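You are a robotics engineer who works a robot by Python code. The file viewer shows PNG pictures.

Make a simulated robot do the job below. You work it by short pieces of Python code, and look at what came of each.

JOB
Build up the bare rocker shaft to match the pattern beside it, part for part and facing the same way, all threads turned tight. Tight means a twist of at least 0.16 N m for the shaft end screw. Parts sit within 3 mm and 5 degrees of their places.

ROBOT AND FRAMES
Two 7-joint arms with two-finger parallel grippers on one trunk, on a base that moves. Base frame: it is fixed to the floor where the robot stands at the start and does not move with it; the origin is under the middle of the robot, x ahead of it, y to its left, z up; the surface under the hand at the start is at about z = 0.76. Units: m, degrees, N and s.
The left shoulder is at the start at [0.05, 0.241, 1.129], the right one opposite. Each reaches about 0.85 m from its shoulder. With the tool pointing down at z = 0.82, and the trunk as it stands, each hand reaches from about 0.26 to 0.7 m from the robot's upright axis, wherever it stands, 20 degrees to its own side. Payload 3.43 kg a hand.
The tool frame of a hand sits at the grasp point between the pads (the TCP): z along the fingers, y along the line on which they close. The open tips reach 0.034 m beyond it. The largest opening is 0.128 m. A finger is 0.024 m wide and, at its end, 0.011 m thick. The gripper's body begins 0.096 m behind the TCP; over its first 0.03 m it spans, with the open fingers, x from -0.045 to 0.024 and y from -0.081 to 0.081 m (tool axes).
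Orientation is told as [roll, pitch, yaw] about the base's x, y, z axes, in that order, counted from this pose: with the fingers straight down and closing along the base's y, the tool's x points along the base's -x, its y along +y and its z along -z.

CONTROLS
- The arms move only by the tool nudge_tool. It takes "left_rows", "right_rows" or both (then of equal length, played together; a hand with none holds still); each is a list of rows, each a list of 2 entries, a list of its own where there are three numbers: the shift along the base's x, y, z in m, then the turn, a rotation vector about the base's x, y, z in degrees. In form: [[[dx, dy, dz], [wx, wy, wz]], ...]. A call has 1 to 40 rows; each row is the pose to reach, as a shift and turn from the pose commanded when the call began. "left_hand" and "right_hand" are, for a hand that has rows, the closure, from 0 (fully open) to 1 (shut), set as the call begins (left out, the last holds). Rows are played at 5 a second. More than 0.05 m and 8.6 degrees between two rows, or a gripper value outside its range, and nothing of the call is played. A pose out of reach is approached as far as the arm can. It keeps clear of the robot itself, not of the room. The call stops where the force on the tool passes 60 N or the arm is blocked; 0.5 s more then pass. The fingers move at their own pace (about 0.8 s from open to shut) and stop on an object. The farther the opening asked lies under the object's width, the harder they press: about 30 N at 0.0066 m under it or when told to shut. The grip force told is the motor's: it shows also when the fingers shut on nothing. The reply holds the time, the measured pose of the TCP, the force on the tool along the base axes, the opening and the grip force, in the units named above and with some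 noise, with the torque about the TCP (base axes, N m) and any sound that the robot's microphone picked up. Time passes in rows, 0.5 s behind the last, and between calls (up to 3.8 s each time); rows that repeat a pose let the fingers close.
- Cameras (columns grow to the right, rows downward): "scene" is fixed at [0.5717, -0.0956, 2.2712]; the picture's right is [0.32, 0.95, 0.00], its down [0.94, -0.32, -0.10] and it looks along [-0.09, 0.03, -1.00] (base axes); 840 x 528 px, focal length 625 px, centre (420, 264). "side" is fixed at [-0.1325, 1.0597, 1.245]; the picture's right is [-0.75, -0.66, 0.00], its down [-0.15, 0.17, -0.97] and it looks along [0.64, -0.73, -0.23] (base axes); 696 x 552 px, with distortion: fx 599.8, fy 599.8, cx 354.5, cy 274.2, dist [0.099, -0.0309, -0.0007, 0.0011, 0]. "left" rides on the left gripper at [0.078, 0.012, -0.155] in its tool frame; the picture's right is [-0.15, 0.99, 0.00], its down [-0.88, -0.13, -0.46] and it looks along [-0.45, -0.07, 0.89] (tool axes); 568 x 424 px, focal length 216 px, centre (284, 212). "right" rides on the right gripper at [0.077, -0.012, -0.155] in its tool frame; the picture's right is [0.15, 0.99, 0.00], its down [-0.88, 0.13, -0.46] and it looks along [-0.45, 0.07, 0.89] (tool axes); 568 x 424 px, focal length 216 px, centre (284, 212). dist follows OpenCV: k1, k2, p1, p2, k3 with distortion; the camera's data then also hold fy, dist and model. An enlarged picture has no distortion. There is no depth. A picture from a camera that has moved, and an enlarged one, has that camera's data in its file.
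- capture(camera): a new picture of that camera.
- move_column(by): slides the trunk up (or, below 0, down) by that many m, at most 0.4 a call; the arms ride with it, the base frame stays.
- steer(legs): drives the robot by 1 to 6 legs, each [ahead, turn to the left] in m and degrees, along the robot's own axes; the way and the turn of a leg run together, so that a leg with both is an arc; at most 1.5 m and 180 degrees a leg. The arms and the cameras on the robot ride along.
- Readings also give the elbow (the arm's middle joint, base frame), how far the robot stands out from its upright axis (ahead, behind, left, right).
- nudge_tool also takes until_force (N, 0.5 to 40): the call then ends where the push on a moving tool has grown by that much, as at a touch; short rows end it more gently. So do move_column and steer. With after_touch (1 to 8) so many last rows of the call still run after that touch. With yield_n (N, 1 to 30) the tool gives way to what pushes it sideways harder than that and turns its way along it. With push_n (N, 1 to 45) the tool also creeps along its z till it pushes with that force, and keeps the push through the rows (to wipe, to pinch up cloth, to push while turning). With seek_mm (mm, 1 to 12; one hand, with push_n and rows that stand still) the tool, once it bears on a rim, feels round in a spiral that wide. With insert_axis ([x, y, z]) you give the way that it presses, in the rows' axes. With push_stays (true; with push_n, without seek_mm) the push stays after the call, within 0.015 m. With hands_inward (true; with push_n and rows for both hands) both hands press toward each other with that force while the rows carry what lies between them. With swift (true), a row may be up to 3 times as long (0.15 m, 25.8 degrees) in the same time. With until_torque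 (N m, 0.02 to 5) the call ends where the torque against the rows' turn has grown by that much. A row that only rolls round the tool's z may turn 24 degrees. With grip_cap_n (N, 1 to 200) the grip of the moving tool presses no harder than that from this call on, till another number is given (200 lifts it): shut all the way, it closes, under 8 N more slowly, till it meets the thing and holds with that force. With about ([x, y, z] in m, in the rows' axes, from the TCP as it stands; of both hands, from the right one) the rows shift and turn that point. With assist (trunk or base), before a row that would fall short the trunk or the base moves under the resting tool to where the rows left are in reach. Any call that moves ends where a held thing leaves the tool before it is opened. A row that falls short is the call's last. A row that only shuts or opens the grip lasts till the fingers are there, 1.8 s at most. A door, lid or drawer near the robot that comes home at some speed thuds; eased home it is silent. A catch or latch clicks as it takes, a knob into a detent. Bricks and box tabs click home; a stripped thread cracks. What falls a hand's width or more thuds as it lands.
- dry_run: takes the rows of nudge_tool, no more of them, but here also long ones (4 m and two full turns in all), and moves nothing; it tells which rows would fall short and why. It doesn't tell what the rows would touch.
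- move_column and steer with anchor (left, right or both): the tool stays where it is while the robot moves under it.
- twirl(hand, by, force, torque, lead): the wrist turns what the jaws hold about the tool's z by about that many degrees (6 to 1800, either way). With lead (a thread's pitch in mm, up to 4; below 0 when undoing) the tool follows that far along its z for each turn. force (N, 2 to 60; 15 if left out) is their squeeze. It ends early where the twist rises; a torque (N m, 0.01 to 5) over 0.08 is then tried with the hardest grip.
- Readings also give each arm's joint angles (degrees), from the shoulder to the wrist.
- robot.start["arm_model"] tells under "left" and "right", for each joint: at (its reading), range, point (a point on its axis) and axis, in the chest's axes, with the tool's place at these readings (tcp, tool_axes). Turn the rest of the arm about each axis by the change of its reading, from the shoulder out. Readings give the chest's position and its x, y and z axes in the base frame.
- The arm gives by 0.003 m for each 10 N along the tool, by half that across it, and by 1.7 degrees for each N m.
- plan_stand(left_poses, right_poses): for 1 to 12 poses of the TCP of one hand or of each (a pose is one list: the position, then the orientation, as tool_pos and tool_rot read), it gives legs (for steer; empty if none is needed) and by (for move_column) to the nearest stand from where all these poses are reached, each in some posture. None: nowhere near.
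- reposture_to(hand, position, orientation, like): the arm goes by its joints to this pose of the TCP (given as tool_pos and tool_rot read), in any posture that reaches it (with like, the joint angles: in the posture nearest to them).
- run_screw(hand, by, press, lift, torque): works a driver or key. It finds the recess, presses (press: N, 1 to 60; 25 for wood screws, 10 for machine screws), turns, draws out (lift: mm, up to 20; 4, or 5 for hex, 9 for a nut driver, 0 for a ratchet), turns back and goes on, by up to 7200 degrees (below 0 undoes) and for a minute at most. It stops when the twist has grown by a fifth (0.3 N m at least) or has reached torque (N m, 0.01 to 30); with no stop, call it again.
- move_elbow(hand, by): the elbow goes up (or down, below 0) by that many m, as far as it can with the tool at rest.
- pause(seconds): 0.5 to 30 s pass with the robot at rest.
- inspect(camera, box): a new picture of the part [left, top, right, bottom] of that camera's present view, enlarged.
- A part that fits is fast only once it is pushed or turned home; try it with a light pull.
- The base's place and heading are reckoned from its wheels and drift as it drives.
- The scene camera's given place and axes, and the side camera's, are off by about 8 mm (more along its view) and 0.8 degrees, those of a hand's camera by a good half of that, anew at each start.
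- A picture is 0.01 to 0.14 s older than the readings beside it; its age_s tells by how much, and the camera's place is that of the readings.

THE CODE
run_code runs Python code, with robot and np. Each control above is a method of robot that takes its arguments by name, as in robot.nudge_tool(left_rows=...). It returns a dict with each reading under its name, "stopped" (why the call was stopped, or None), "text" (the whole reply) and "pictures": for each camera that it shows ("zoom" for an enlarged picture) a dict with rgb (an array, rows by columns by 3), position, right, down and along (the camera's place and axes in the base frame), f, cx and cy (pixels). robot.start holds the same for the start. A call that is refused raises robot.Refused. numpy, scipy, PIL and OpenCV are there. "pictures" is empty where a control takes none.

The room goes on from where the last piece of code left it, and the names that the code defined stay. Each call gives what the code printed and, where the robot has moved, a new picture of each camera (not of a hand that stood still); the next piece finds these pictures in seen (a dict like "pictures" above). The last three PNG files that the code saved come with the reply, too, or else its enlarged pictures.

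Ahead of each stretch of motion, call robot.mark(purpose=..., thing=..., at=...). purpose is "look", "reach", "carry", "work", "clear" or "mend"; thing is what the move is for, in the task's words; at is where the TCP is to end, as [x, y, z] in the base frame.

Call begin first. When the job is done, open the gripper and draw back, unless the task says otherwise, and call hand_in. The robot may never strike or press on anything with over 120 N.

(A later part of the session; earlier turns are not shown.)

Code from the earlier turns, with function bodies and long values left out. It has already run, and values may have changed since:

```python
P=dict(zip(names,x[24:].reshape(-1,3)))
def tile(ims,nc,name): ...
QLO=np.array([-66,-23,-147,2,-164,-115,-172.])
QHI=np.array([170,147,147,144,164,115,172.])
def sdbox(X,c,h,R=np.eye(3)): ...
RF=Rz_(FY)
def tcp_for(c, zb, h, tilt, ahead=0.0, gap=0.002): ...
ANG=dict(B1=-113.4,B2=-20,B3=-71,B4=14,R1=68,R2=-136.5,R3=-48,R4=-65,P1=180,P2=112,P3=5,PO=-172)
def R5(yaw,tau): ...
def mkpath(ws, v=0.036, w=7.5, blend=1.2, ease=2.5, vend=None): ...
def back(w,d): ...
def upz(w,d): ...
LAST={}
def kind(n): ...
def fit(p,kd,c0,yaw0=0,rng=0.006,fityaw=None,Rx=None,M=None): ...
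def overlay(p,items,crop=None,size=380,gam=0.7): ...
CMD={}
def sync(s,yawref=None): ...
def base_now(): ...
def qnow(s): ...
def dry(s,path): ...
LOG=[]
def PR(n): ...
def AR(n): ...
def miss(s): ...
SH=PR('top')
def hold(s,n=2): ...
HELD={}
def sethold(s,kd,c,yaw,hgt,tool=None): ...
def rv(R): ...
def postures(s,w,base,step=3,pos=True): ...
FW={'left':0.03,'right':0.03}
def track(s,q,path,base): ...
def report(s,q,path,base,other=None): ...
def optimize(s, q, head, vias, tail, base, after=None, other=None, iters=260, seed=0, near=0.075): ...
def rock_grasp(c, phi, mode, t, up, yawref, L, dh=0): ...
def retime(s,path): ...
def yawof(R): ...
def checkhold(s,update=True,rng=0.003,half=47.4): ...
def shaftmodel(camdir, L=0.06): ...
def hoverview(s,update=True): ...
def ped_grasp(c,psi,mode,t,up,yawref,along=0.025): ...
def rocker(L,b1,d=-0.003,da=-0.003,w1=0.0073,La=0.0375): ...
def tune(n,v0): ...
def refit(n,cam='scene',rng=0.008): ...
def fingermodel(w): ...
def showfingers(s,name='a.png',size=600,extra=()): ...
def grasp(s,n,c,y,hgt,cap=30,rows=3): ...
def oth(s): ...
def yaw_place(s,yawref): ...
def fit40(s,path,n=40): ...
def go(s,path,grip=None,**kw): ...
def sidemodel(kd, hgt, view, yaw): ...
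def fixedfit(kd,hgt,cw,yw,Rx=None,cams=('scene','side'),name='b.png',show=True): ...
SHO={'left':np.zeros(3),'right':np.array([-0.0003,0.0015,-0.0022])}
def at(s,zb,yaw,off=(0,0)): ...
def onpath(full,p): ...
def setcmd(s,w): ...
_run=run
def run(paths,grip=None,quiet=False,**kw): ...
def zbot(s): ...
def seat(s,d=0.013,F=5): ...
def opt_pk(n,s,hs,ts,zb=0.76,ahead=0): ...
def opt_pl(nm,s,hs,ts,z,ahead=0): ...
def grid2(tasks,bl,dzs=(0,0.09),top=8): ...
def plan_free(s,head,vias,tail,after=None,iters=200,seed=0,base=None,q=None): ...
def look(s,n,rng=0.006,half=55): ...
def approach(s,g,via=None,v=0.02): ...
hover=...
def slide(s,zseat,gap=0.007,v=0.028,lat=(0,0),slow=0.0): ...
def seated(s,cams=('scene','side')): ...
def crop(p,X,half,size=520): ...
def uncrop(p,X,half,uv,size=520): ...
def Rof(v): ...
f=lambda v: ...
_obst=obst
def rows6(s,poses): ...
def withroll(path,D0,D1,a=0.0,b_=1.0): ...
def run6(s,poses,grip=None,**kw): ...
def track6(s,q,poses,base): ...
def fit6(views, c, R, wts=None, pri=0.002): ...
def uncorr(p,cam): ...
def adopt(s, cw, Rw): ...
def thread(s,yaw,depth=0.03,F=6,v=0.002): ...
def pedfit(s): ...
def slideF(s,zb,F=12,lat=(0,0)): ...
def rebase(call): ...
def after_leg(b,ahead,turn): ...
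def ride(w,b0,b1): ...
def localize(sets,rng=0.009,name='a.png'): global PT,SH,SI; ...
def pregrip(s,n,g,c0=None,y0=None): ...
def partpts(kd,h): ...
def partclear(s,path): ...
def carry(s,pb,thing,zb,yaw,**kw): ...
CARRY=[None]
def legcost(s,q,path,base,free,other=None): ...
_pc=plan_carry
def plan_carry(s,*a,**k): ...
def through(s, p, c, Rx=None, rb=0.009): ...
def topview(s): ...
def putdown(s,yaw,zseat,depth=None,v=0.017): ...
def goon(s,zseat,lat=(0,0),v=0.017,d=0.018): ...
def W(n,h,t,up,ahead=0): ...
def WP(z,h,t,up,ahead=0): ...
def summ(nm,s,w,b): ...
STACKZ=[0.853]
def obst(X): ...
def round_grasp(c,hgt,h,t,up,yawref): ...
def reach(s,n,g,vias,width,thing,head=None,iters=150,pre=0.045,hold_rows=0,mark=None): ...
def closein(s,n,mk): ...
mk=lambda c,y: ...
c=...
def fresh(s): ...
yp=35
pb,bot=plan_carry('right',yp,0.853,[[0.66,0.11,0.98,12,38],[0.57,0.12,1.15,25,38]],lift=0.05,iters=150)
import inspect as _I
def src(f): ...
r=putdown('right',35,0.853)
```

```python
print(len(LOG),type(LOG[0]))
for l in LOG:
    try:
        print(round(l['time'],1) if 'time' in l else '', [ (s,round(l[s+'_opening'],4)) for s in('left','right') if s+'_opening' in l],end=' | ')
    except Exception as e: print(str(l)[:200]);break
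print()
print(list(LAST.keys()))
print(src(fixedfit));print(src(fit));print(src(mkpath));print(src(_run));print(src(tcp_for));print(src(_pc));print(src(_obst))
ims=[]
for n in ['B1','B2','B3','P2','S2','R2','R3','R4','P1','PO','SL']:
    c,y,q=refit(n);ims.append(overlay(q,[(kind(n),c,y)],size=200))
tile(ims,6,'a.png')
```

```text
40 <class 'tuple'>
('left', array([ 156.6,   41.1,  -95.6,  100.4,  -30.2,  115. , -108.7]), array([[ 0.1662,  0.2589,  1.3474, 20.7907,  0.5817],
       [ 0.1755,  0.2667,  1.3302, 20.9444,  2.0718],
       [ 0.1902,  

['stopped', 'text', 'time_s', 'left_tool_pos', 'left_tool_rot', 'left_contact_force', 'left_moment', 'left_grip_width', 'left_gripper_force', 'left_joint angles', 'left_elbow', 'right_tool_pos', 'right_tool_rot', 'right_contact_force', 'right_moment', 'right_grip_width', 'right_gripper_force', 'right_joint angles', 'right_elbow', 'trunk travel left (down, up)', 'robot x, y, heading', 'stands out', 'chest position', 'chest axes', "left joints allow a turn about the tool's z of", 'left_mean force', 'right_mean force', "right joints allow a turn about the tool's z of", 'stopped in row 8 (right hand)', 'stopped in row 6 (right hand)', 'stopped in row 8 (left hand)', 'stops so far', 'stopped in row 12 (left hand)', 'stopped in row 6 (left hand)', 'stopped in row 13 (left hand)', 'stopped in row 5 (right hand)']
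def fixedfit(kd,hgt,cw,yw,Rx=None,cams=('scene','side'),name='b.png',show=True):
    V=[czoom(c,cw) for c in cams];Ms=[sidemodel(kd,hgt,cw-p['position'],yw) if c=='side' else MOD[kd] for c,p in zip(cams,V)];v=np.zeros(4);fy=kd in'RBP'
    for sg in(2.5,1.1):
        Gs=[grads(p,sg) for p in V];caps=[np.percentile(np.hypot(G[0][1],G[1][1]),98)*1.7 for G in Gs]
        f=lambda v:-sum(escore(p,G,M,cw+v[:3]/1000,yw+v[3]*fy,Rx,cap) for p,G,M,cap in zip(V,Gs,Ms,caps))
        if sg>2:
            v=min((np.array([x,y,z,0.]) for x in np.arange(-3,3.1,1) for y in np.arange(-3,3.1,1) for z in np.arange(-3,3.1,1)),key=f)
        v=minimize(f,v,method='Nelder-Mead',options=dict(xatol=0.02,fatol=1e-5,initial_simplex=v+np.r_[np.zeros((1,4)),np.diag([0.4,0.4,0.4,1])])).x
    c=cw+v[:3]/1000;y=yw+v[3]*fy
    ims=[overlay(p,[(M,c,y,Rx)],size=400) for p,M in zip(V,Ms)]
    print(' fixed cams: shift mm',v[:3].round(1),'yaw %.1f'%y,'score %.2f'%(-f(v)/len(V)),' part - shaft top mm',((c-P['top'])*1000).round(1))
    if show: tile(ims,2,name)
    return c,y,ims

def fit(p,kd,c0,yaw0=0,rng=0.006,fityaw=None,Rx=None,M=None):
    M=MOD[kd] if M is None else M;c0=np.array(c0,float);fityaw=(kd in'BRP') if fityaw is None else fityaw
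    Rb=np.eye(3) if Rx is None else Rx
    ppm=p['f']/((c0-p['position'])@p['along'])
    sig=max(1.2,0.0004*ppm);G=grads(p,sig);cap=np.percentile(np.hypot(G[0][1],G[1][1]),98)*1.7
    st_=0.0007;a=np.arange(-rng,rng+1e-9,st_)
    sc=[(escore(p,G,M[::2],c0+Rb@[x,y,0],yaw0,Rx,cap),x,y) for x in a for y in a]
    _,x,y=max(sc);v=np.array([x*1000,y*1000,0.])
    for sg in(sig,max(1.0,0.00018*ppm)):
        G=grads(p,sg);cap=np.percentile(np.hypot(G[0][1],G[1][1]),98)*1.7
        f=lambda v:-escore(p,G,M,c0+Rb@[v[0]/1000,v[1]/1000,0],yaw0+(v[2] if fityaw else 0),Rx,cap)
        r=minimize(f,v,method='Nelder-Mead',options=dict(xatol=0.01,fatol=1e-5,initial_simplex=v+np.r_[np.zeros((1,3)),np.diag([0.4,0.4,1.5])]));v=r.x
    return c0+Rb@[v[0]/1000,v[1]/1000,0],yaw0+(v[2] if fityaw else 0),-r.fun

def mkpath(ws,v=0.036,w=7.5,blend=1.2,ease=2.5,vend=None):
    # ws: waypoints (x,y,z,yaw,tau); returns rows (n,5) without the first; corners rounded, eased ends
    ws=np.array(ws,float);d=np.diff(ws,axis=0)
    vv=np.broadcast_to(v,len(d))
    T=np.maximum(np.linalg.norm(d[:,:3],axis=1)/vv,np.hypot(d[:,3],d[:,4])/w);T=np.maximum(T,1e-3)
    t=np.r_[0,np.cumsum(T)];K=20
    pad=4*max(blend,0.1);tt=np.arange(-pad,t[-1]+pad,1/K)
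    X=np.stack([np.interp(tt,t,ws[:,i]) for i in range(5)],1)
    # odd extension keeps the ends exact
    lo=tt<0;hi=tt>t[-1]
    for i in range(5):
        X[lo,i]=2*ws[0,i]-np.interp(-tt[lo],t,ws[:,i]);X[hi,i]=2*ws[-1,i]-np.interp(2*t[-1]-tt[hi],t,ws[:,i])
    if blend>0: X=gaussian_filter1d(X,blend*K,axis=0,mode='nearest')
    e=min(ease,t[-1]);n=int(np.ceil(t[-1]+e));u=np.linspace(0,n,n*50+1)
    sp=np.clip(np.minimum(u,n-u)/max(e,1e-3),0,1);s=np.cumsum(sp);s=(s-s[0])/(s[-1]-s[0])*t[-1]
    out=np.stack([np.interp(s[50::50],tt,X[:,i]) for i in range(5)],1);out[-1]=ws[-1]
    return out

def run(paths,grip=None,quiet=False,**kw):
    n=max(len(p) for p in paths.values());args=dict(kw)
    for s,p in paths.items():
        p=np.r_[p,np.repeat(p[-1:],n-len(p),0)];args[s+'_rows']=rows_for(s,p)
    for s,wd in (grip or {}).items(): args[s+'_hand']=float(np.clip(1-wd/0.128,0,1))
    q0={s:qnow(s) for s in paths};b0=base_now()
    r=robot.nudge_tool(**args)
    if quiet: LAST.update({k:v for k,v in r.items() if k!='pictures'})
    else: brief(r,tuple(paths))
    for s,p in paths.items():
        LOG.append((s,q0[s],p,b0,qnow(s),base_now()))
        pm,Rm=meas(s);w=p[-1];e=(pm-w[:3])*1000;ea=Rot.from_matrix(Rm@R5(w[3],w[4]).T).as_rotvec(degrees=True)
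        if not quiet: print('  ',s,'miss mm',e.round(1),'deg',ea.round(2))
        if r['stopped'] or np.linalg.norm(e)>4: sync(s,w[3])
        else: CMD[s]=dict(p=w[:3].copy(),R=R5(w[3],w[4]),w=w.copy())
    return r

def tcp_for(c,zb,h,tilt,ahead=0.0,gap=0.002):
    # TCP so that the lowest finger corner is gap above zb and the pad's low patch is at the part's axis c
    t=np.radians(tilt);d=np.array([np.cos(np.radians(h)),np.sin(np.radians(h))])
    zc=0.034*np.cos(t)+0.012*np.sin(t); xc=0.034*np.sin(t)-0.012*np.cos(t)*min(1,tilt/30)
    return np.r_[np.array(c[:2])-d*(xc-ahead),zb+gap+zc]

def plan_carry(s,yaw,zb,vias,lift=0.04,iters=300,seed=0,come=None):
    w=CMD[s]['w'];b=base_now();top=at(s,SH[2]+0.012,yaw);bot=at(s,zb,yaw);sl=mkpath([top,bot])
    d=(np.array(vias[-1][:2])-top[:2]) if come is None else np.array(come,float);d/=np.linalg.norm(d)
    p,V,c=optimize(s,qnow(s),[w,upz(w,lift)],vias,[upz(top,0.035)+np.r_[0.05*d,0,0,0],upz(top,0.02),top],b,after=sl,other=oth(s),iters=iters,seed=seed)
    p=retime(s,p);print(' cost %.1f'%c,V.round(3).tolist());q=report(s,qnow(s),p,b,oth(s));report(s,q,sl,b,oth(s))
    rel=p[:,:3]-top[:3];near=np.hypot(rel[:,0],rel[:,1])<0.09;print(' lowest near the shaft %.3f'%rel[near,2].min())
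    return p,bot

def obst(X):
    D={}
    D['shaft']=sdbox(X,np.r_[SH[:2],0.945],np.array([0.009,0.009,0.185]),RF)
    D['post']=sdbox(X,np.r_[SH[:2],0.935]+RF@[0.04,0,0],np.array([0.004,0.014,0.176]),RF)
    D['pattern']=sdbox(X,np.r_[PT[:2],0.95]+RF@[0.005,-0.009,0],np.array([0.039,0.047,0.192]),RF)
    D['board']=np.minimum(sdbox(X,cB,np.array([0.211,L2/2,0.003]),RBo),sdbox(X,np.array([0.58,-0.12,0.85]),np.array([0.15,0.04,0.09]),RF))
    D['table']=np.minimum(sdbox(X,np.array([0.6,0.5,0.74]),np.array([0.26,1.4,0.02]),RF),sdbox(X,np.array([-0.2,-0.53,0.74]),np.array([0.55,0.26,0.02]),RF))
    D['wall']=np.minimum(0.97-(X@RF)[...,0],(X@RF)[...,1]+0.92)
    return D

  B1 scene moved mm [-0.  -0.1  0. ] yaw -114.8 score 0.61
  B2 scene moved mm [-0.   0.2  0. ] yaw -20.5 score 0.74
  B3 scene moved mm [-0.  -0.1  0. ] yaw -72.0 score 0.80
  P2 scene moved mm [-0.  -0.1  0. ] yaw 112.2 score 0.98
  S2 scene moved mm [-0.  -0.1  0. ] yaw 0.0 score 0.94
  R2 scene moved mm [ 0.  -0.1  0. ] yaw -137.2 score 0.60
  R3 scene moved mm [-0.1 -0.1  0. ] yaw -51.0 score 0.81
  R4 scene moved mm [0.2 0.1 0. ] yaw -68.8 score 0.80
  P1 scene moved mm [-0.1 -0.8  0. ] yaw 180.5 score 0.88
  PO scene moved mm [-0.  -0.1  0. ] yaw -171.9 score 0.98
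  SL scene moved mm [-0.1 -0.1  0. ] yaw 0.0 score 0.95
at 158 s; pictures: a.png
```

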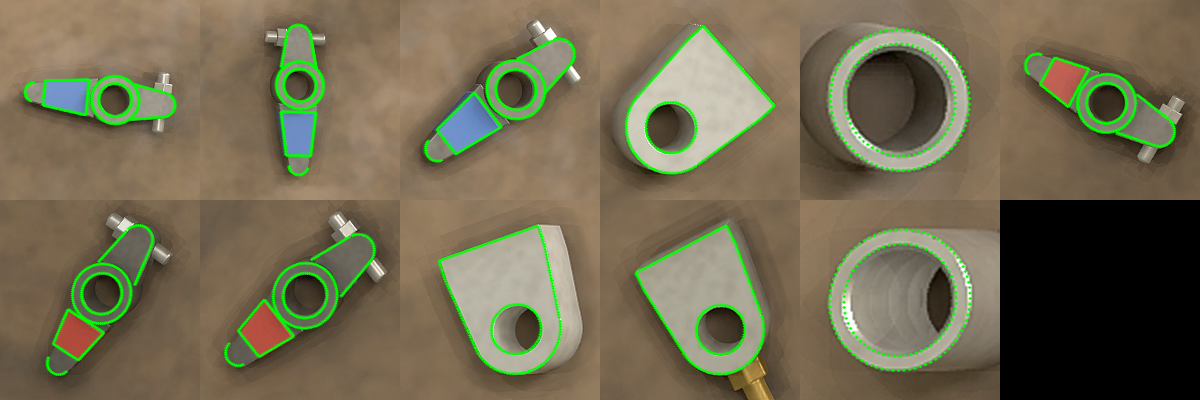

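```python
for l in LOG: print(l[0],len(l[2]),l[2][-1].round(3).tolist())
print(HELD)
print(P['B2'],ANG['B2'])
```

```text
left 19 [0.381, 0.414, 0.856, 25.0, 38.0]
left 6 [0.412, 0.426, 0.816, 24.947, 38.235]
left 1 [0.411, 0.426, 0.814, 25.0, 38.0]
left 3 [0.411, 0.426, 0.814, 25.0, 38.0]
left 19 [0.435, 0.202, 1.172, -10.0, 37.832]
right 37 [0.337, -0.495, 0.836, -201.75, 38.0]
left 8 [0.435, 0.201, 1.138, -10.012, 37.796]
left 15 [0.435, 0.201, 0.826, -10.012, 37.796]
left 19 [0.546, 0.518, 0.831, 6.75, 45.0]
right 8 [0.283, -0.411, 0.797, -213.667, 38.0]
right 3 [0.283, -0.411, 0.797, -213.667, 38.0]
right 40 [0.435, 0.196, 1.178, -2.721, 37.985]
right 9 [0.436, 0.197, 1.142, -1.958, 37.984]
right 15 [0.436, 0.197, 0.837, -1.945, 37.983]
right 6 [0.436, 0.197, 0.824, -1.945, 37.983]
right 20 [0.45, -0.04, 1.2, 10.0, 38.0]
left 7 [0.582, 0.522, 0.796, 7.119, 45.0]
left 3 [0.582, 0.522, 0.796, 7.119, 45.0]
left 24 [0.454, 0.2, 1.176, -4.323, 44.788]
left 12 [0.456, 0.198, 1.124, -3.794, 44.779]
left 16 [0.456, 0.198, 0.85, -3.794, 44.779]
left 16 [0.422, 0.2, 1.13, -3.638, 44.774]
left 10 [0.422, 0.2, 0.941, -3.638, 44.774]
left 6 [0.423, 0.199, 0.841, -3.547, 44.774]
left 40 [0.237, 0.817, 0.894, 219.25, -44.0]
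left 9 [0.745, 0.668, 0.794, 195.16, -44.0]
left 3 [0.745, 0.668, 0.794, 195.16, -44.0]
left 28 [0.448, 0.212, 1.176, 86.825, -44.302]
left 15 [0.45, 0.213, 1.14, 87.127, -44.302]
left 6 [0.451, 0.212, 1.137, 87.127, -44.302]
left 19 [0.451, 0.212, 0.877, 87.127, -44.302]
left 6 [0.451, 0.212, 0.865, 87.127, -44.302]
left 20 [0.41, 0.46, 1.27, 87.0, -15.0]
right 15 [0.677, 0.116, 0.832, 7.0, 38.0]
right 7 [0.706, 0.12, 0.797, 7.0, 38.0]
right 3 [0.706, 0.12, 0.797, 7.0, 38.0]
right 21 [0.435, 0.192, 1.179, 35.0, 37.696]
right 16 [0.436, 0.192, 1.136, 34.825, 37.773]
right 18 [0.436, 0.192, 0.895, 34.825, 37.773]
right 6 [0.436, 0.192, 0.883, 34.825, 37.773]
{'left': {'kind': 'B', 'cl': array([-0.0014,  0.0001,  0.0241]), 'Rl': array([[ 0.7157, -0.0041,  0.6984],
       [-0.0098, -0.9999,  0.0042],
       [ 0.6984, -0.0099, -0.7157]]), 'h': 0.018, 'tau': np.float64(-44.302060164590195), 'dyaw': np.float64(179.43669634138416)}, 'right': {'kind': 'S', 'cl': array([-0.0013, -0.0001,  0.021 ]), 'Rl': array([[-0.7853, -0.0969, -0.6115],
       [-0.1217,  0.9926, -0.001 ],
       [ 0.607 ,  0.0736, -0.7913]]), 'h': 0.022, 'tau': np.float64(37.69571744639889), 'dyaw': np.float64(6.989323910435303)}}
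[0.6725 0.2341 0.7768] -19.78645636211804
at 158 s; pictures: none, as the robot has not moved
```

```python
s='right';STACKZ[0]=0.875
w=CMD[s]['w'].copy();wb=back(w,0.06)
g=rock_grasp(PR('B2'),AR('B2'),90,38,False,50,0.056);print(g)
p1=np.r_[hold(s,2),mkpath([w,wb],v=0.02,ease=1.5)]
q1=report(s,qnow(s),p1,base_now(),oth(s))
FW[s]=0.06
p=plan_free(s,[wb],[[0.44,0.07,0.98,45,38],[0.58,0.09,0.94,62,38]],[back(g,0.085),back(g,0.045)],after=g[None],iters=200,q=q1)
print(p.round(3))
```

```text
[ 0.6762  0.2242  0.7966 70.45   38.    ]
 n=7 err 0.0007 jm [ 72.  23.  24.  13.  24.  28. 118.] dq 3 end [  98.    0. -117.  131. -134.   87.  -51.] E [ 0.52 -0.04  1.26] {'h_shaft': (0.023, 0), 'f_shaft': (-0.001, 0), 'f_post': (-0.02, 0), 'a_self': (0.006, 6), 'h_self': (-0.002, 6)}
 cost 11.3 [[0.443, 0.141, 0.944, 35.644, 28.234], [0.522, 0.052, 0.97, 61.752, 21.22]]
 n=16 err 0.0006 jm [55. 25.  9.  9. 31. 30. 21.] dq 15 end [  88.   14. -138.   71.  -98.    6. -151.] E [ 0.55 -0.11  1.19] {'h_shaft': (0.044, 2), 'f_shaft': (0.003, 2), 'f_post': (0.031, 0), 'f_table': (0.002, 15), 'a_self': (0.012, 0), 'h_self': (0.004, 0)}
[[ 0.411  0.167  0.938 35.285 36.654]
 [ 0.426  0.154  0.942 36.801 33.461]
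 [ 0.448  0.132  0.947 40.251 29.258]
 [ 0.471  0.11   0.953 45.523 26.212]
 [ 0.492  0.089  0.958 51.604 24.296]
 [ 0.513  0.076  0.96  57.133 23.464]
 [ 0.535  0.075  0.954 61.146 24.012]
 [ 0.557  0.086  0.941 63.654 25.821]
 [ 0.579  0.104  0.925 65.352 28.3  ]
 [ 0.601  0.124  0.908 66.796 30.961]
 [ 0.623  0.143  0.89  68.135 33.535]
 [ 0.642  0.163  0.871 69.269 35.721]
 [ 0.657  0.182  0.851 70.02  37.17 ]
 [ 0.664  0.194  0.837 70.352 37.81 ]
 [ 0.667  0.198  0.832 70.45  38.   ]]
at 158 s; pictures: none, as the robot has not moved
```

```python
HGT={'R':0.018,'B':0.018,'P':0.024,'S':0.022}
def whatif(s,n,g,q,zb,vias,hgt=None,yawp=None,lift=0.04,iters=150,b=None,come=None,yawref=0,seed=0):
    b=b or base_now();old=HELD.get(s);hgt=hgt or HGT[kind(n)]
    sethold(s,kind(n),PR(n),AR(n) if n in ANG else 0,hgt,(g[:3],R5(g[3],g[4])));yaw=yaw_place(s,yawref) if yawp is None else yawp
    top=at(s,SH[2]+0.012,yaw);bot=at(s,zb,yaw);sl=mkpath([top,bot])
    d=(np.array(vias[-1][:2])-top[:2]) if come is None else np.array(come,float);d/=np.linalg.norm(d);CARRY[0]=s
    try:
        p,V,c=optimize(s,q,[g,upz(g,lift)],vias,[upz(top,0.035)+np.r_[0.05*d,0,0,0],upz(top,0.02),top],b,after=sl,other=oth(s),iters=iters,seed=seed)
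        print(' carry cost %.1f'%c,V.round(3).tolist(),'yaw %.1f'%yaw);q=report(s,q,p,b,oth(s));q=report(s,q,sl,b,oth(s));partclear(s,p)
    finally: CARRY[0]=None;HELD[s]=old
    return q,V
FW[s]=0.023
def plan_next(s,g,vias,bk=0.06,pre=0.075,nhold=2,iters=150,seed=0,head=None):
    w=CMD[s]['w'].copy();hd=head or [w,back(w,bk)]
    p=plan_free(s,hd,vias,[back(g,pre+0.04),back(g,pre)],after=mkpath([back(g,pre),g]),iters=iters,seed=seed);p=retime(s,p)
    return np.r_[hold(s,nhold),p] if nhold else p
p=plan_next(s,g,[[0.44,0.10,0.98,42,32],[0.55,0.07,0.96,62,30]])
Q,E=track(s,qnow(s),np.r_[p,mkpath([p[-1],g])],base_now());print(np.c_[np.r_[p,mkpath([p[-1],g])],Q].round(3))
FW[s]=0.055
q,V=whatif(s,'B2',g,Q[-1],0.875,[[0.6,0.12,1.0,45,35],[0.48,0.10,1.2,10,38]])
```

```text
cost 10.2 [[0.446, 0.184, 0.937, 44.937, 31.697], [0.563, 0.024, 0.912, 42.295, 15.09]]
 n=23 err 0.0009 jm [58. 24.  1. 15. 24. 34. 31.] dq 8 end [  91.   10. -146.   71. -101.    1. -141.] E [ 0.55 -0.09  1.21] {'h_shaft': (0.018, 5), 'f_shaft': (-0.014, 4), 'h_post': (0.035, 5), 'f_post': (-0.016, 0), 'h_board': (0.036, 11), 'f_table': (0.002, 22), 'a_self': (0.035, 1), 'h_self': (0.027, 1)}
[[   0.436    0.192    0.89    34.825   37.773   93.59     0.502 -123.247  121.402 -140.15    79.706  -53.555]
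 [   0.436    0.192    0.89    34.825   37.773   93.59     0.502 -123.247  121.402 -140.15    79.706  -53.555]
 [   0.434    0.191    0.894   35.023   37.649   94.149    0.729 -122.752  122.336 -139.585   80.031  -53.625]
 [   0.428    0.185    0.907   35.72    37.207   95.813    1.525 -121.317  124.923 -137.901   80.663  -54.069]
 [   0.426    0.179    0.923   37.545   35.962   98.468    3.818 -119.462  127.7   -135.191   79.284  -56.613]
 [   0.436    0.174    0.932   40.304   33.718  101.08     8.073 -119.     128.849 -132.709   74.453  -62.299]
 [   0.453    0.163    0.933   42.683   30.871  103.265   13.472 -120.034  128.895 -130.074   68.356  -69.54 ]
 [   0.473    0.144    0.93    43.745   27.91   105.148   19.224 -122.084  128.899 -127.208   63.103  -76.494]
 [   0.493    0.119    0.927   43.779   25.019  107.002   25.015 -124.748  128.906 -124.086   58.861  -83.184]
 [   0.513    0.093    0.923   43.479   22.24   108.946   30.492 -127.765  128.378 -120.426   55.221  -90.415]
 [   0.533    0.068    0.918   43.413   19.855  110.763   35.146 -130.795  126.979 -116.442   52.104  -98.302]
 [   0.553    0.053    0.914   44.305   18.658  111.831   38.282 -133.198  124.682 -113.407   49.352 -105.933]
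 [   0.571    0.053    0.91    46.88    19.529  111.553   39.439 -134.4    121.681 -112.853   46.245 -112.111]
 [   0.589    0.067    0.905   51.116   22.442  109.957   39.024 -134.52   118.052 -114.79    42.036 -116.829]
 [   0.607    0.09     0.9     56.242   26.465  107.528   37.863 -134.089  113.622 -117.591   36.572 -121.165]
 [   0.624    0.116    0.894   61.412   30.648  104.716   36.193 -133.61   108.233 -119.514   30.096 -125.839]
 [   0.64     0.141    0.884   65.83    34.241  101.731   33.612 -133.507  101.897 -119.68    23.291 -130.533]
 [   0.652    0.163    0.87    68.764   36.628   98.778   30.056 -133.988   95.234 -118.33    17.437 -134.236]
 [   0.659    0.176    0.859   70.063   37.685   96.804   27.487 -134.403   90.935 -117.265   14.268 -136.009]
 [   0.661    0.181    0.856   70.45    38.      96.404   26.324 -135.08    89.28  -116.11    12.894 -136.885]
 [   0.662    0.185    0.85    70.45    38.      95.602   25.276 -135.222   87.785 -115.665   12.35  -137.073]
 [   0.666    0.195    0.836   70.45    38.      93.568   22.334 -135.889   83.597 -114.13    10.733 -137.71 ]
 [   0.671    0.21     0.816   70.45    38.      91.284   17.555 -138.27    77.348 -110.183    7.629 -139.15 ]
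 [   0.675    0.22     0.802   70.45    38.      90.449   12.939 -142.451   72.508 -104.696    3.959 -140.566]
 [   0.676    0.224    0.797   70.45    38.      90.701   10.295 -145.811   70.622 -101.366    1.482 -140.677]]
 carry cost 7.9 [[0.626, 0.111, 1.06, 19.561, 40.09], [0.517, 0.126, 1.177, 1.145, 41.667]] yaw -2.6
 n=20 err 0.0008 jm [43. 20.  4. 22. 32.  9. 31.] dq 9 end [126.  -3. -90. 104. -84. 105. -50.] E [ 0.46 -0.04  1.4 ] {'f_shaft': (0.029, 18), 'h_post': (0.036, 7), 'f_post': (0.042, 14), 'f_table': (0.009, 0), 'h_self': (0.044, 19)}
 n=10 err 0.0006 jm [ 45.   7.  26.  34.  56.  10. 123.] dq 4 end [ 101.  -16. -121.  105. -108.   87.  -28.] E [0.47 0.03 1.27] {'h_shaft': (0.027, 6), 'f_shaft': (0.021, 8), 'f_post': (0.002, 9), 'a_self': (0.038, 9), 'h_self': (0.043, 8)}
 part clearance {'shaft': (0.011, 19), 'post': (0.035, 19)}
at 158 s; pictures: none, as the robot has not moved
```

```python
def obspts():
    zs=np.arange(0.80,1.131,0.004)
    A=np.c_[np.full(len(zs),SH[0]),np.full(len(zs),SH[1]),zs]
    zp=np.arange(0.80,1.112,0.004);B=np.array([np.r_[SH[:2],0]+RF@[x,y,z] for x in(0.036,0.044) for y in(-0.014,-0.007,0,0.007,0.014) for z in zp])
    return A,B
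def fingerclear(path,width,sub=3):
    A,B=obspts();path=np.atleast_2d(path)
    if len(path)>1:
        u=np.linspace(0,len(path)-1,(len(path)-1)*sub+1);path=np.stack([np.interp(u,np.arange(len(path)),path[:,i]) for i in range(5)],1)
    out=[]
    for w in path:
        R=R5(w[3],w[4]);d=[]
        for X,r_ in((A,0.009),(B,0.0)):
            L=(X-w[:3])@R;L[:,1]=np.abs(L[:,1]);I=np.eye(3)
            a=sdbox(L,np.array([0,width/2+0.0055,0.012]),np.array([0.012,0.0055,0.022]),I)
            b_=sdbox(L,np.array([0,width/2+0.0085,-0.053]),np.array([0.012,0.0085,0.043]),I)
            c_=sdbox(L,np.array([-0.0105,0,-0.111]),np.array([0.0345,0.081,0.015]),I)
            d.append(min(a.min(),b_.min(),c_.min())-r_)
        out.append(d)
    return np.array(out)[::1]
print(QLO,QHI)
for t in(34,38,42,46,50):
    g=rock_grasp(PR('B2'),AR('B2'),90,t,False,50,0.056);print('t',t);postures(s,g,base_now(),step=2,pos=False)
print(fingerclear(CMD[s]['w'],0.0244),fingerclear(CMD[s]['w'],0.034))
```

```text
[ -66.  -23. -147.    2. -164. -115. -172.] [170. 147. 147. 144. 164. 115. 172.]
t 34
{}
   [  70.   22. -102.   68.   74.  -32.    8.] [ 0.54 -0.16  1.12] jm 45 da 0.017 ds 0.126
   [  76.   20. -112.   68.   80.  -27.   10.] [ 0.55 -0.15  1.14] jm 35 da 0.038 ds 0.126
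   [  81.   18. -122.   68.   87.  -21.   12.] [ 0.55 -0.13  1.17] jm 25 da 0.059 ds 0.123
   [  86.   15. -132.   68.   96.  -15.   12.] [ 0.55 -0.11  1.19] jm 15 da 0.079 ds 0.118
   [  90.   11. -141.   68.  110.  -10.    6.] [ 0.55 -0.09  1.2 ] jm 6 da 0.095 ds 0.112
   [  81.   18. -122.   68.  -93.   21. -168.] [ 0.55 -0.13  1.17] jm 4 da 0.059 ds 0.123
   [  86.   15. -132.   68.  -84.   15. -168.] [ 0.55 -0.11  1.19] jm 4 da 0.079 ds 0.118
t 38
{}
   [  72.   24. -107.   71.   72.  -24.   13.] [ 0.55 -0.16  1.13] jm 40 da 0.017 ds 0.131
   [  78.   22. -117.   71.   76.  -19.   17.] [ 0.55 -0.15  1.15] jm 30 da 0.039 ds 0.129
   [  83.   19. -127.   71.   80.  -13.   22.] [ 0.55 -0.13  1.17] jm 20 da 0.057 ds 0.125
   [  87.   15. -137.   71.   84.   -7.   26.] [ 0.55 -0.12  1.19] jm 10 da 0.073 ds 0.119
   [  72.   24. -107.   71. -108.   24. -167.] [ 0.55 -0.16  1.13] jm 5 da 0.017 ds 0.131
   [  78.   22. -117.   71. -104.   19. -163.] [ 0.55 -0.15  1.15] jm 9 da 0.039 ds 0.129
   [  83.   19. -127.   71. -100.   13. -158.] [ 0.55 -0.13  1.17] jm 14 da 0.057 ds 0.125
   [  87.   15. -137.   71.  -96.    7. -154.] [ 0.55 -0.12  1.19] jm 10 da 0.073 ds 0.119
t 42
{'board': 0.049}
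   [  73.   25. -112.   72.   66.  -17.   21.] [ 0.55 -0.17  1.13] jm 35 da 0.018 ds 0.134
   [  79.   22. -123.   72.   64.  -11.   32.] [ 0.55 -0.15  1.16] jm 24 da 0.034 ds 0.131
   [  84.   18. -133.   72.   52.   -6.   53.] [ 0.56 -0.14  1.18] jm 14 da 0.051 ds 0.126
   [  88.   14. -142.   72.  -10.   -4.  122.] [ 0.55 -0.11  1.2 ] jm 5 da 0.068 ds 0.119
   [  76.   23. -118.   72. -114.   14. -154.] [ 0.55 -0.16  1.14] jm 18 da 0.026 ds 0.132
   [  82.   20. -128.   72. -120.    9. -140.] [ 0.56 -0.14  1.17] jm 19 da 0.043 ds 0.129
   [  86.   16. -137.   72. -150.    4. -102.] [ 0.55 -0.12  1.19] jm 10 da 0.060 ds 0.123
t 46
{'board': 0.036, 'table': 0.058}
   [  75.   25. -118.   74.   48.  -10.   42.] [ 0.55 -0.17  1.14] jm 29 da 0.012 ds 0.135
   [  80.   22. -128.   74.   20.   -6.   78.] [ 0.55 -0.15  1.16] jm 19 da 0.029 ds 0.131
   [  85.   18. -138.   74.  -28.   -7.  134.] [ 0.56 -0.13  1.18] jm 9 da 0.046 ds 0.125
   [  75.   25. -118.   74. -132.   10. -138.] [ 0.55 -0.17  1.14] jm 29 da 0.012 ds 0.135
   [  80.   22. -128.   74. -160.    6. -102.] [ 0.55 -0.15  1.16] jm 4 da 0.029 ds 0.131
   [  87.   16. -142.   74.  137.    8.  -27.] [ 0.55 -0.12  1.19] jm 5 da 0.055 ds 0.122
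t 50
{'board': 0.025, 'table': 0.044}
   [  79.   23. -128.   74.  -26.   -8.  122.] [ 0.55 -0.16  1.15] jm 19 da 0.015 ds 0.133
   [  83.   19. -138.   74.  -48.  -11.  152.] [ 0.56 -0.14  1.17] jm 9 da 0.032 ds 0.128
   [  79.   23. -128.   74.  154.    8.  -58.] [ 0.55 -0.16  1.15] jm 10 da 0.015 ds 0.133
   [  83.   19. -138.   74.  132.   11.  -28.] [ 0.56 -0.14  1.17] jm 9 da 0.032 ds 0.128
[[0.003  0.0079]] [[0.0078 0.0058]]
at 158 s; pictures: none, as the robot has not moved
```

```python
def optimize2(s,q,head,vias,tail,base,after=None,other=None,iters=200,seed=0,near=0.075,extra=None,blend=1.0,v=0.036):
    rg=np.random.default_rng(seed);vias=np.array(vias,float)
    mk_=lambda V:mkpath(list(head)+list(V)+list(tail),v=v,blend=blend)
    def f(V):
        p0=p=mk_(V);n=len(p)
        free=(np.linalg.norm(p[:,:3]-head[0][:3],axis=1)>near)&(np.linalg.norm(p[:,:3]-tail[-1][:3],axis=1)>near)
        if after is not None: p=np.r_[p,after];free=np.r_[free,np.zeros(len(after),bool)]
        c,Q,E,D=legcost(s,q,p,base,free,other)
        return c+max(n-38,0)*0.5+(extra(p0,Q) if extra else 0)
    bc=f(vias);sg=np.array([0.05,0.05,0.05,25,12])
    for i in range(iters):
        k=(1-i/iters)**1.5+0.12;V=vias+rg.normal(size=vias.shape)*sg*k*(rg.random(vias.shape)<0.5);c=f(V)
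        if c<bc: bc,vias=c,V
    return mk_(vias),vias,bc
def leavecost(w,width):
    def ex(p,Q):
        k=np.where(np.hypot(p[:,0]-SH[0],p[:,1]-SH[1])<0.17)[0]
        c=0
        if len(k):
            pp=p[:k.max()+1];d=fingerclear(pp,width,1).min(1);tr=np.linalg.norm(pp[:,:3]-w[:3],axis=1)
            want=np.interp(tr,[0,0.04,0.08,0.12],[0.003,0.005,0.018,0.035]);c=((np.maximum(want-d,0)/0.005)**2).sum()
        return c+(max(12-abs(Q[-1][5]),0)/6)**2
    return ex
def plan_next(s,g,vias,width,bk=0.07,pre=0.075,nhold=2,iters=150,seed=0,head=None,v=None,base=None,q=None):
    w=CMD[s]['w'].copy();hd=head or [w,back(w,bk)];b=base or base_now();FW[s]=width/2+0.006;q=qnow(s) if q is None else q
    vv=v if v is not None else [0.018]*(len(hd)-1)+[0.036]*(len(vias)+1)+[0.025]
    aft=mkpath([back(g,pre),g])
    p,V,c=optimize2(s,q,hd,vias,[back(g,pre+0.04),back(g,pre)],b,after=aft,other=oth(s),iters=iters,seed=seed,extra=leavecost(w,width),v=vv)
    print(' cost %.1f'%c,V.round(3).tolist());p=retime(s,p);plan_next.q=report(s,q,np.r_[p,aft],b,oth(s))
    print(' finger gap mm',(fingerclear(np.r_[w[None],p[:12]],width,2).min(1)*1000).round(0))
    return np.r_[hold(s,nhold),p] if nhold else p
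g=rock_grasp(PR('B2'),AR('B2'),90,38,False,50,0.056)
p=plan_next(s,g,[[0.44,0.09,0.96,40,32],[0.54,0.06,0.96,60,24]],0.034)
print(p.round(3));print(dry(s,np.r_[p,g[None]]))
```

```text
cost 17.7 [[0.427, 0.158, 0.896, 38.052, 25.182], [0.535, 0.027, 1.054, 50.496, 20.333]]
 n=28 err 0.0007 jm [46. 24. 19.  8. 24. 30. 14.] dq 11 end [  83.   18. -128.   71. -100.   13. -158.] E [ 0.55 -0.13  1.17] {'h_shaft': (0.025, 0), 'f_shaft': (-0.006, 0), 'f_post': (-0.017, 0), 'f_table': (0.002, 27), 'a_self': (0.015, 3), 'h_self': (0.007, 3)}
 finger gap mm [ 6.  6.  7.  8.  8.  8.  8.  9. 11. 11. 13. 11. 10.  8.  7. 10. 18. 28. 32. 34. 38. 45. 55. 65. 73.]
[[ 0.436  0.192  0.89  34.825 37.773]
 [ 0.436  0.192  0.89  34.825 37.773]
 [ 0.434  0.191  0.893 34.825 37.773]
 [ 0.429  0.187  0.901 34.825 37.771]
 [ 0.42   0.181  0.914 34.836 37.731]
 [ 0.413  0.175  0.926 34.942 37.321]
 [ 0.41   0.169  0.929 35.437 35.464]
 [ 0.416  0.162  0.922 36.61  31.503]
 [ 0.43   0.151  0.916 38.302 27.282]
 [ 0.446  0.135  0.926 40.179 24.799]
 [ 0.462  0.116  0.947 42.092 23.65 ]
 [ 0.479  0.095  0.971 44.011 22.862]
 [ 0.496  0.075  0.995 45.933 22.122]
 [ 0.512  0.057  1.018 47.889 21.496]
 [ 0.529  0.044  1.033 50.016 21.423]
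 [ 0.546  0.046  1.03  52.501 22.512]
 [ 0.563  0.059  1.012 55.309 24.65 ]
 [ 0.581  0.078  0.989 58.243 27.195]
 [ 0.598  0.097  0.964 61.196 29.807]
 [ 0.615  0.116  0.94  64.134 32.408]
 [ 0.632  0.135  0.915 66.914 34.869]
 [ 0.646  0.153  0.892 69.061 36.77 ]
 [ 0.655  0.169  0.872 70.109 37.698]
 [ 0.659  0.178  0.86  70.385 37.943]
 [ 0.661  0.181  0.856 70.45  38.   ]]
every row is in reach
at 158 s; pictures: scene, side
```

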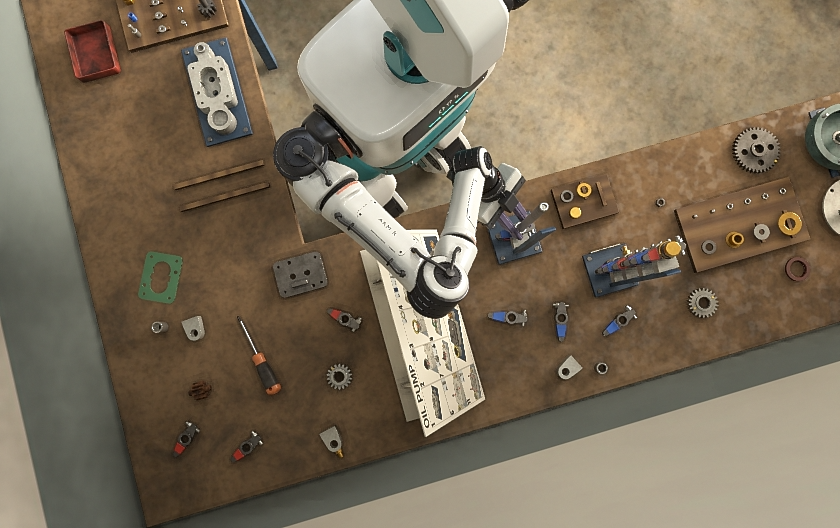

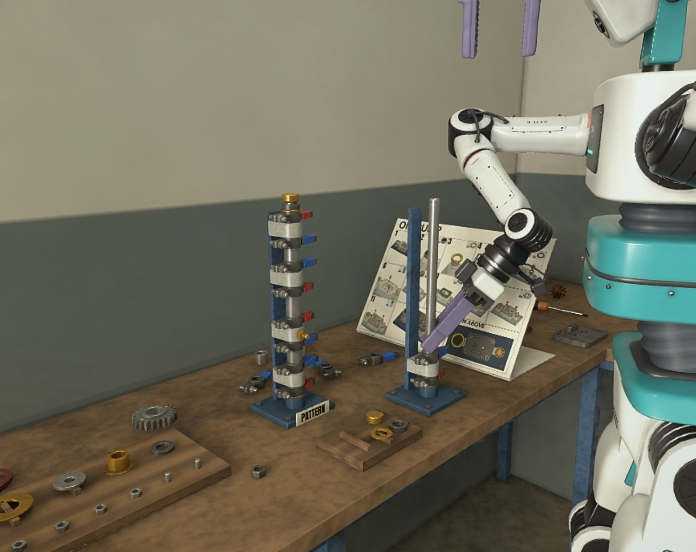

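```python
for V in ([[0.43,0.11,0.965,38,28],[0.53,0.055,0.99,52,23]],[[0.425,0.115,0.96,36,30],[0.54,0.06,0.97,55,26]],[[0.43,0.11,0.96,36,27],[0.54,0.05,0.97,52,20]]):
    p=plan_next(s,g,V,0.034,iters=0,bk=0.068)
print(p.round(3))
```

```text
cost 21.0 [[0.43, 0.11, 0.965, 38.0, 28.0], [0.53, 0.055, 0.99, 52.0, 23.0]]
 n=24 err 0.0007 jm [55. 24. 13.  4. 24. 30. 18.] dq 14 end [  86.   16. -134.   71.  -99.    9. -154.] E [ 0.55 -0.12  1.19] {'h_shaft': (0.025, 0), 'f_shaft': (-0.006, 0), 'f_post': (-0.017, 0), 'f_table': (0.002, 23), 'a_self': (0.012, 4), 'h_self': (0.004, 4)}
 finger gap mm [ 6.  6.  7.  8.  8.  8.  8.  8. 10. 10. 13. 15. 19. 24. 33. 43. 53. 53. 56. 60. 66. 65. 65. 62. 59.]
 cost 23.9 [[0.425, 0.115, 0.96, 36.0, 30.0], [0.54, 0.06, 0.97, 55.0, 26.0]]
 n=23 err 0.0007 jm [55. 24.  2.  4. 24. 30. 28.] dq 15 end [  90.   11. -145.   71.  -99.    2. -144.] E [ 0.55 -0.1   1.21] {'h_shaft': (0.025, 0), 'f_shaft': (-0.006, 0), 'f_post': (-0.017, 0), 'f_table': (0.002, 22), 'a_self': (0.011, 4), 'h_self': (0.003, 4)}
 finger gap mm [ 6.  6.  7.  8.  8.  8.  8.  8. 10. 10. 13. 16. 20. 26. 35. 45. 50. 54. 58. 63. 67. 65. 65. 61. 59.]
 cost 20.5 [[0.43, 0.11, 0.96, 36.0, 27.0], [0.54, 0.05, 0.97, 52.0, 20.0]]
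 n=24 err 0.0007 jm [57. 24. 15.  5. 24. 30. 17.] dq 15 end [  85.   17. -132.   71.  -99.   10. -155.] E [ 0.55 -0.13  1.18] {'h_shaft': (0.025, 0), 'f_shaft': (-0.006, 0), 'f_post': (-0.018, 0), 'f_table': (0.002, 23), 'a_self': (0.012, 4), 'h_self': (0.004, 4)}
 finger gap mm [ 6.  6.  7.  8.  8.  8.  8.  8.  9. 10. 12. 15. 19. 24. 33. 43. 49. 48. 51. 56. 62. 62. 64. 62. 61.]
[[ 0.436  0.192  0.89  34.825 37.773]
 [ 0.436  0.192  0.89  34.825 37.773]
 [ 0.434  0.191  0.892 34.825 37.773]
 [ 0.429  0.188  0.901 34.825 37.771]
 [ 0.421  0.182  0.913 34.829 37.737]
 [ 0.414  0.174  0.927 34.864 37.425]
 [ 0.411  0.162  0.939 35.041 36.065]
 [ 0.417  0.143  0.949 35.625 33.009]
 [ 0.433  0.12   0.956 37.13  29.146]
 [ 0.456  0.099  0.961 39.995 25.958]
 [ 0.484  0.081  0.964 43.885 23.727]
 [ 0.513  0.069  0.965 48.08  22.322]
 [ 0.54   0.066  0.961 52.135 22.373]
 [ 0.564  0.076  0.951 55.927 24.313]
 [ 0.586  0.094  0.936 59.549 27.419]
 [ 0.608  0.115  0.92  63.091 30.823]
 [ 0.628  0.135  0.904 66.382 34.031]
 [ 0.645  0.154  0.887 68.854 36.443]
 [ 0.655  0.169  0.87  70.047 37.607]
 [ 0.659  0.178  0.859 70.372 37.924]
 [ 0.661  0.181  0.856 70.45  38.   ]]
at 158 s; pictures: none, as the robot has not moved
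```

```python
def leave(s,p,g,width,thing,done):
    d=dry(s,np.r_[p,g[None]]);print(len(p),d)
    if not d.startswith('every'): print('NOT MOVED');return None
    robot.mark(purpose='reach',thing=thing,at=g[:3].round(4).tolist())
    return go(s,np.r_[p,p[-1:]],width)
def letgo(s,width,thing,rows=2):
    robot.mark(purpose='clear',thing=thing,at=CMD[s]['w'][:3].round(4).tolist())
    return run({s:hold(s,rows)},{s:width},quiet=True)
p=plan_next(s,g,V,0.034,iters=0,bk=0.068,nhold=3)
r=leave(s,p,g,0.034,'blue rocker','short spacer')
c,y=look(s,'B2')
```

```text
cost 20.5 [[0.43, 0.11, 0.96, 36.0, 27.0], [0.54, 0.05, 0.97, 52.0, 20.0]]
 n=24 err 0.0007 jm [57. 24. 15.  5. 24. 30. 17.] dq 15 end [  85.   17. -132.   71.  -99.   10. -155.] E [ 0.55 -0.13  1.18] {'h_shaft': (0.025, 0), 'f_shaft': (-0.006, 0), 'f_post': (-0.018, 0), 'f_table': (0.002, 23), 'a_self': (0.012, 4), 'h_self': (0.004, 4)}
 finger gap mm [ 6.  6.  7.  8.  8.  8.  8.  8.  9. 10. 12. 15. 19. 24. 33. 43. 49. 48. 51. 56. 62. 62. 64. 62. 61.]
22 every row is in reach
t 162.5 stopped: None base [0.1063, 0.0166, 24.8] chest [0.1054, 0.0151, 1.22]
  right [0.6594, 0.1787, 0.8541] [0.1, -37.9, 70.4] F [-0.2, 0.1, 0.1] M [0.0, 0.01, 0.0] w 0.0336 0.1 q [90.7, 31.1, -125.2, 89.7, -112.5, 19.4, -147.8] E [0.5626, -0.1995, 1.2097]
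  extra {"right joints allow a turn about the tool's z of": [360.0, -70.0], 'stops so far': '1, the hardest at 95 N'}
   right miss mm [-1.1 -1.4 -1.5] deg [-0.14  0.17 -0.03]
  B2 seen vs map mm [-1.  -0.6  0. ] yaw -0.2 score 0.50
at 162 s; pictures: scene, right, side, b.png
```

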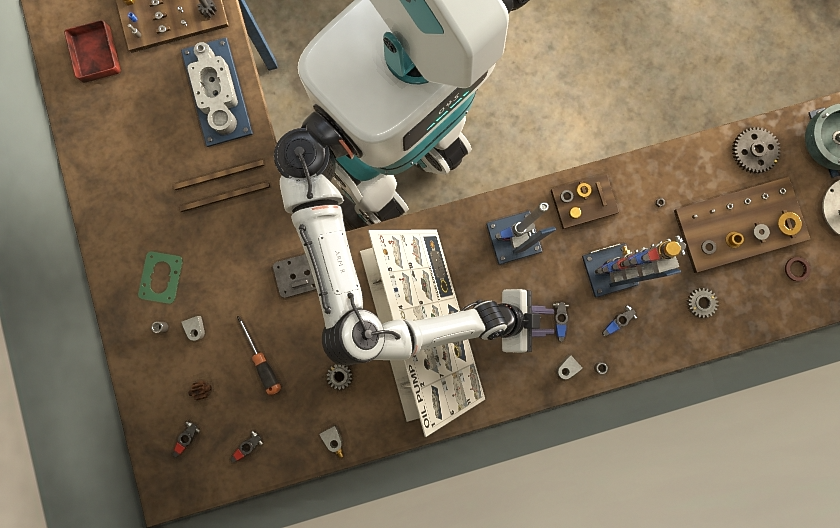

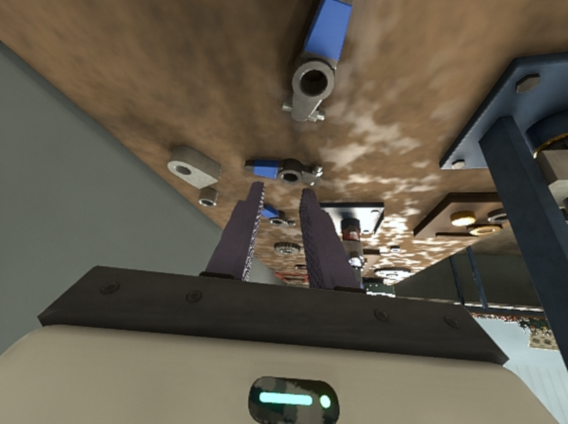

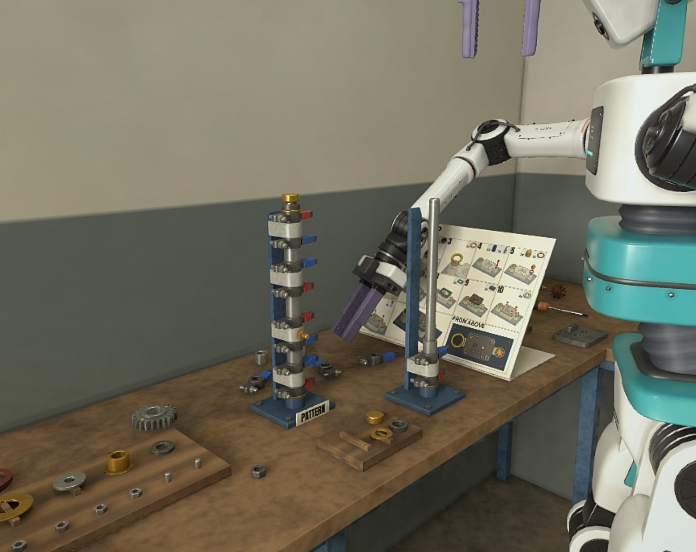

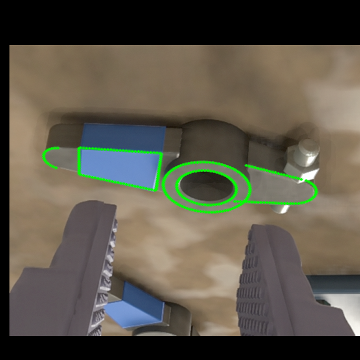

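```python
def closein2(s,n,mk,width,v=0.013,c=None,y=None,nh=0):
    if c is None: c,y=look(s,n)
    g=mk(c,y);m=miss(s);m[3:]=0;FW[s]=width/2+0.006
    if np.linalg.norm(c-PR(n))>0.0055: print('CHECK: part not where mapped');return None
    p=approach(s,g-m*0.7,v=v);p=np.r_[hold(s,nh),p] if nh else p
    print(len(p),'rows');r=go(s,p,width)
    return pregrip(s,n,g,c,y)
mk=lambda c,y:rock_grasp(c,y,90,38,False,50,0.056)
c,y=closein2(s,'B2',mk,0.112,c=c,y=y)
```

```text
n=10 err 0.0005 jm [80. 42. 20. 55. 52. 96. 15.] dq 3 end [  83.   19. -127.   71. -102.   14. -157.] E [ 0.56 -0.14  1.17] {'f_table': (0.003, 8)}
10 rows
t 164.7 stopped: None base [0.1063, 0.0166, 24.8] chest [0.1054, 0.0151, 1.22]
  right [0.6741, 0.2212, 0.798] [0.1, -38.0, 70.6] F [0.3, -0.6, 0.5] M [0.0, -0.01, 0.01] w 0.1117 0.0 q [83.0, 19.4, -126.7, 71.8, -100.3, 13.8, -158.6] E [0.5557, -0.1373, 1.1703]
  extra {"right joints allow a turn about the tool's z of": [360.0, -60.0], 'stops so far': '1, the hardest at 95 N'}
   right miss mm [-0.6 -1.4 -0. ] deg [-0.11  0.13  0.5 ]
 seen vs planned mm [ 1.2 -0.2  0. ] yaw 0.5 score 0.47  hand off (along, closing, up) [-0.6  0.8  1. ] [ 0.5 -0.1]
at 165 s; pictures: scene, right, side, a.png
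```

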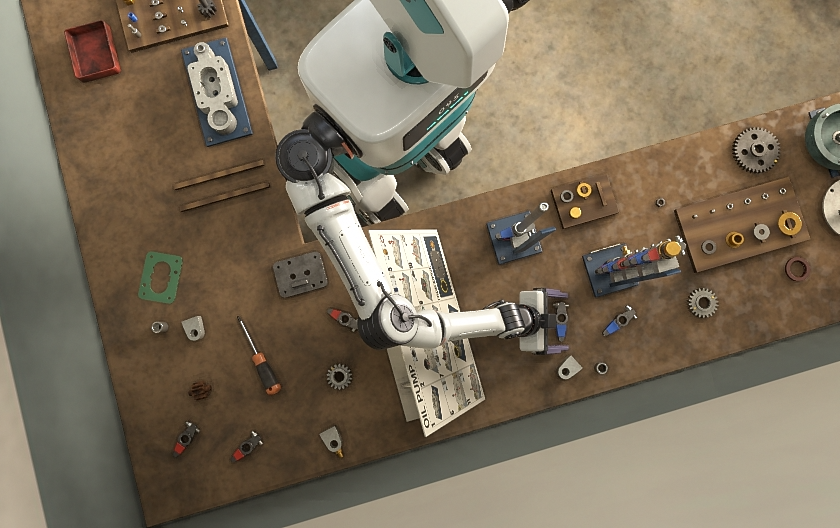

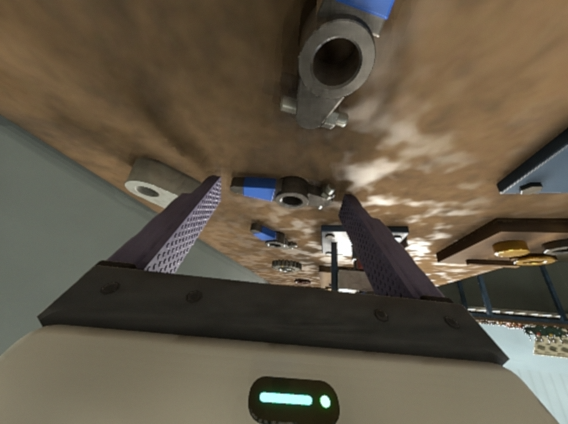

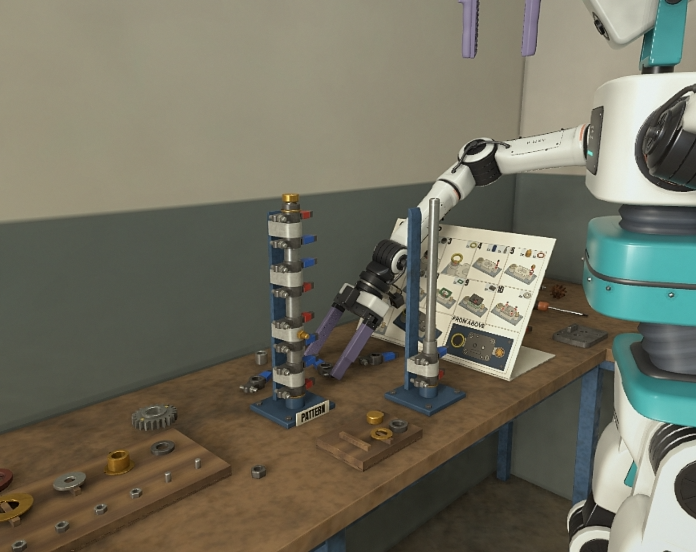

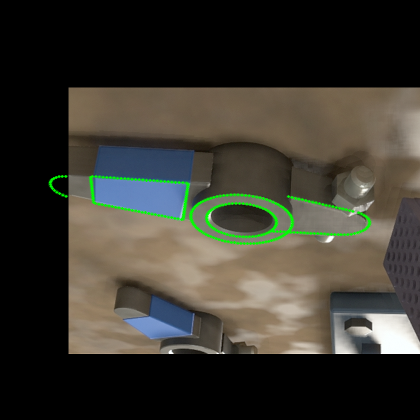

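```python
grasp(s,'B2',c,y,0.018,cap=200)
FW[s]=0.052
yaw=yaw_place(s,0);print(yaw)
pb,bot=plan_carry(s,yaw,0.875,[[0.61,0.12,1.04,30,38],[0.50,0.11,1.19,2,38]],iters=0)
print(pb.round(3));partclear(s,pb)
```

```text
t 166.4 stopped: None base [0.1063, 0.0166, 24.8] chest [0.1054, 0.0151, 1.22]
  right [0.6741, 0.2213, 0.798] [0.1, -38.0, 70.6] F [-0.4, 0.3, 0.2] M [0.02, 0.01, -0.02] w 0.0932 30.1 q [83.0, 19.4, -126.7, 71.8, -100.3, 13.8, -158.6] E [0.5521, -0.1368, 1.1695]
  extra {"right joints allow a turn about the tool's z of": [360.0, -60.0], 'stops so far': '1, the hardest at 95 N'}
   right miss mm [-0.7 -1.3  0. ] deg [-0.1   0.13  0.51]
 on closing moved mm [-0.5  0.9  0. ] turn -0.4 score 0.49
 cl mm [ 1.1  8.9 23.8] tau 37.86 dyaw 90.40
-2.162427388051725
 cost 8.4 [[0.61, 0.12, 1.04, 30.0, 38.0], [0.5, 0.11, 1.19, 2.0, 38.0]]
 n=20 err 0.0004 jm [43. 20. 21. 19. 34.  9. 18.] dq 10 end [126.  -3. -89. 104. -84. 106. -50.] E [ 0.46 -0.05  1.4 ] {'f_shaft': (0.028, 18), 'h_post': (0.029, 8), 'f_post': (0.033, 11), 'f_table': (0.009, 0), 'h_self': (0.042, 19)}
 n=10 err 0.0006 jm [ 44.   7.  27.  34.  56.  10. 122.] dq 4 end [ 101.  -16. -120.  106. -108.   88.  -28.] E [0.47 0.03 1.27] {'h_shaft': (0.027, 6), 'f_shaft': (0.018, 8), 'f_post': (0.001, 9), 'a_self': (0.038, 9), 'h_self': (0.042, 8)}
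 lowest near the shaft 0.000
[[ 0.675  0.223  0.804 69.82  38.   ]
 [ 0.673  0.22   0.824 68.442 38.   ]
 [ 0.668  0.212  0.853 65.351 38.   ]
 [ 0.66   0.2    0.883 60.725 38.   ]
 [ 0.651  0.186  0.913 55.267 38.   ]
 [ 0.642  0.171  0.942 49.546 38.   ]
 [ 0.632  0.156  0.971 43.786 38.   ]
 [ 0.622  0.142  1.    38.062 38.   ]
 [ 0.61   0.13   1.028 32.453 38.   ]
 [ 0.595  0.122  1.056 27.033 38.   ]
 [ 0.577  0.118  1.084 21.792 38.   ]
 [ 0.557  0.115  1.111 16.659 38.   ]
 [ 0.537  0.114  1.138 11.638 37.997]
 [ 0.517  0.116  1.163  6.949 37.986]
 [ 0.497  0.125  1.184  3.029 37.96 ]
 [ 0.477  0.141  1.196  0.264 37.921]
 [ 0.459  0.16   1.198 -1.295 37.887]
 [ 0.444  0.178  1.189 -1.936 37.87 ]
 [ 0.436  0.188  1.18  -2.117 37.864]
 [ 0.433  0.191  1.177 -2.162 37.863]]
 part clearance {'shaft': (0.011, 19), 'post': (0.035, 19)}
at 166 s; pictures: scene, right, side, a.png
```

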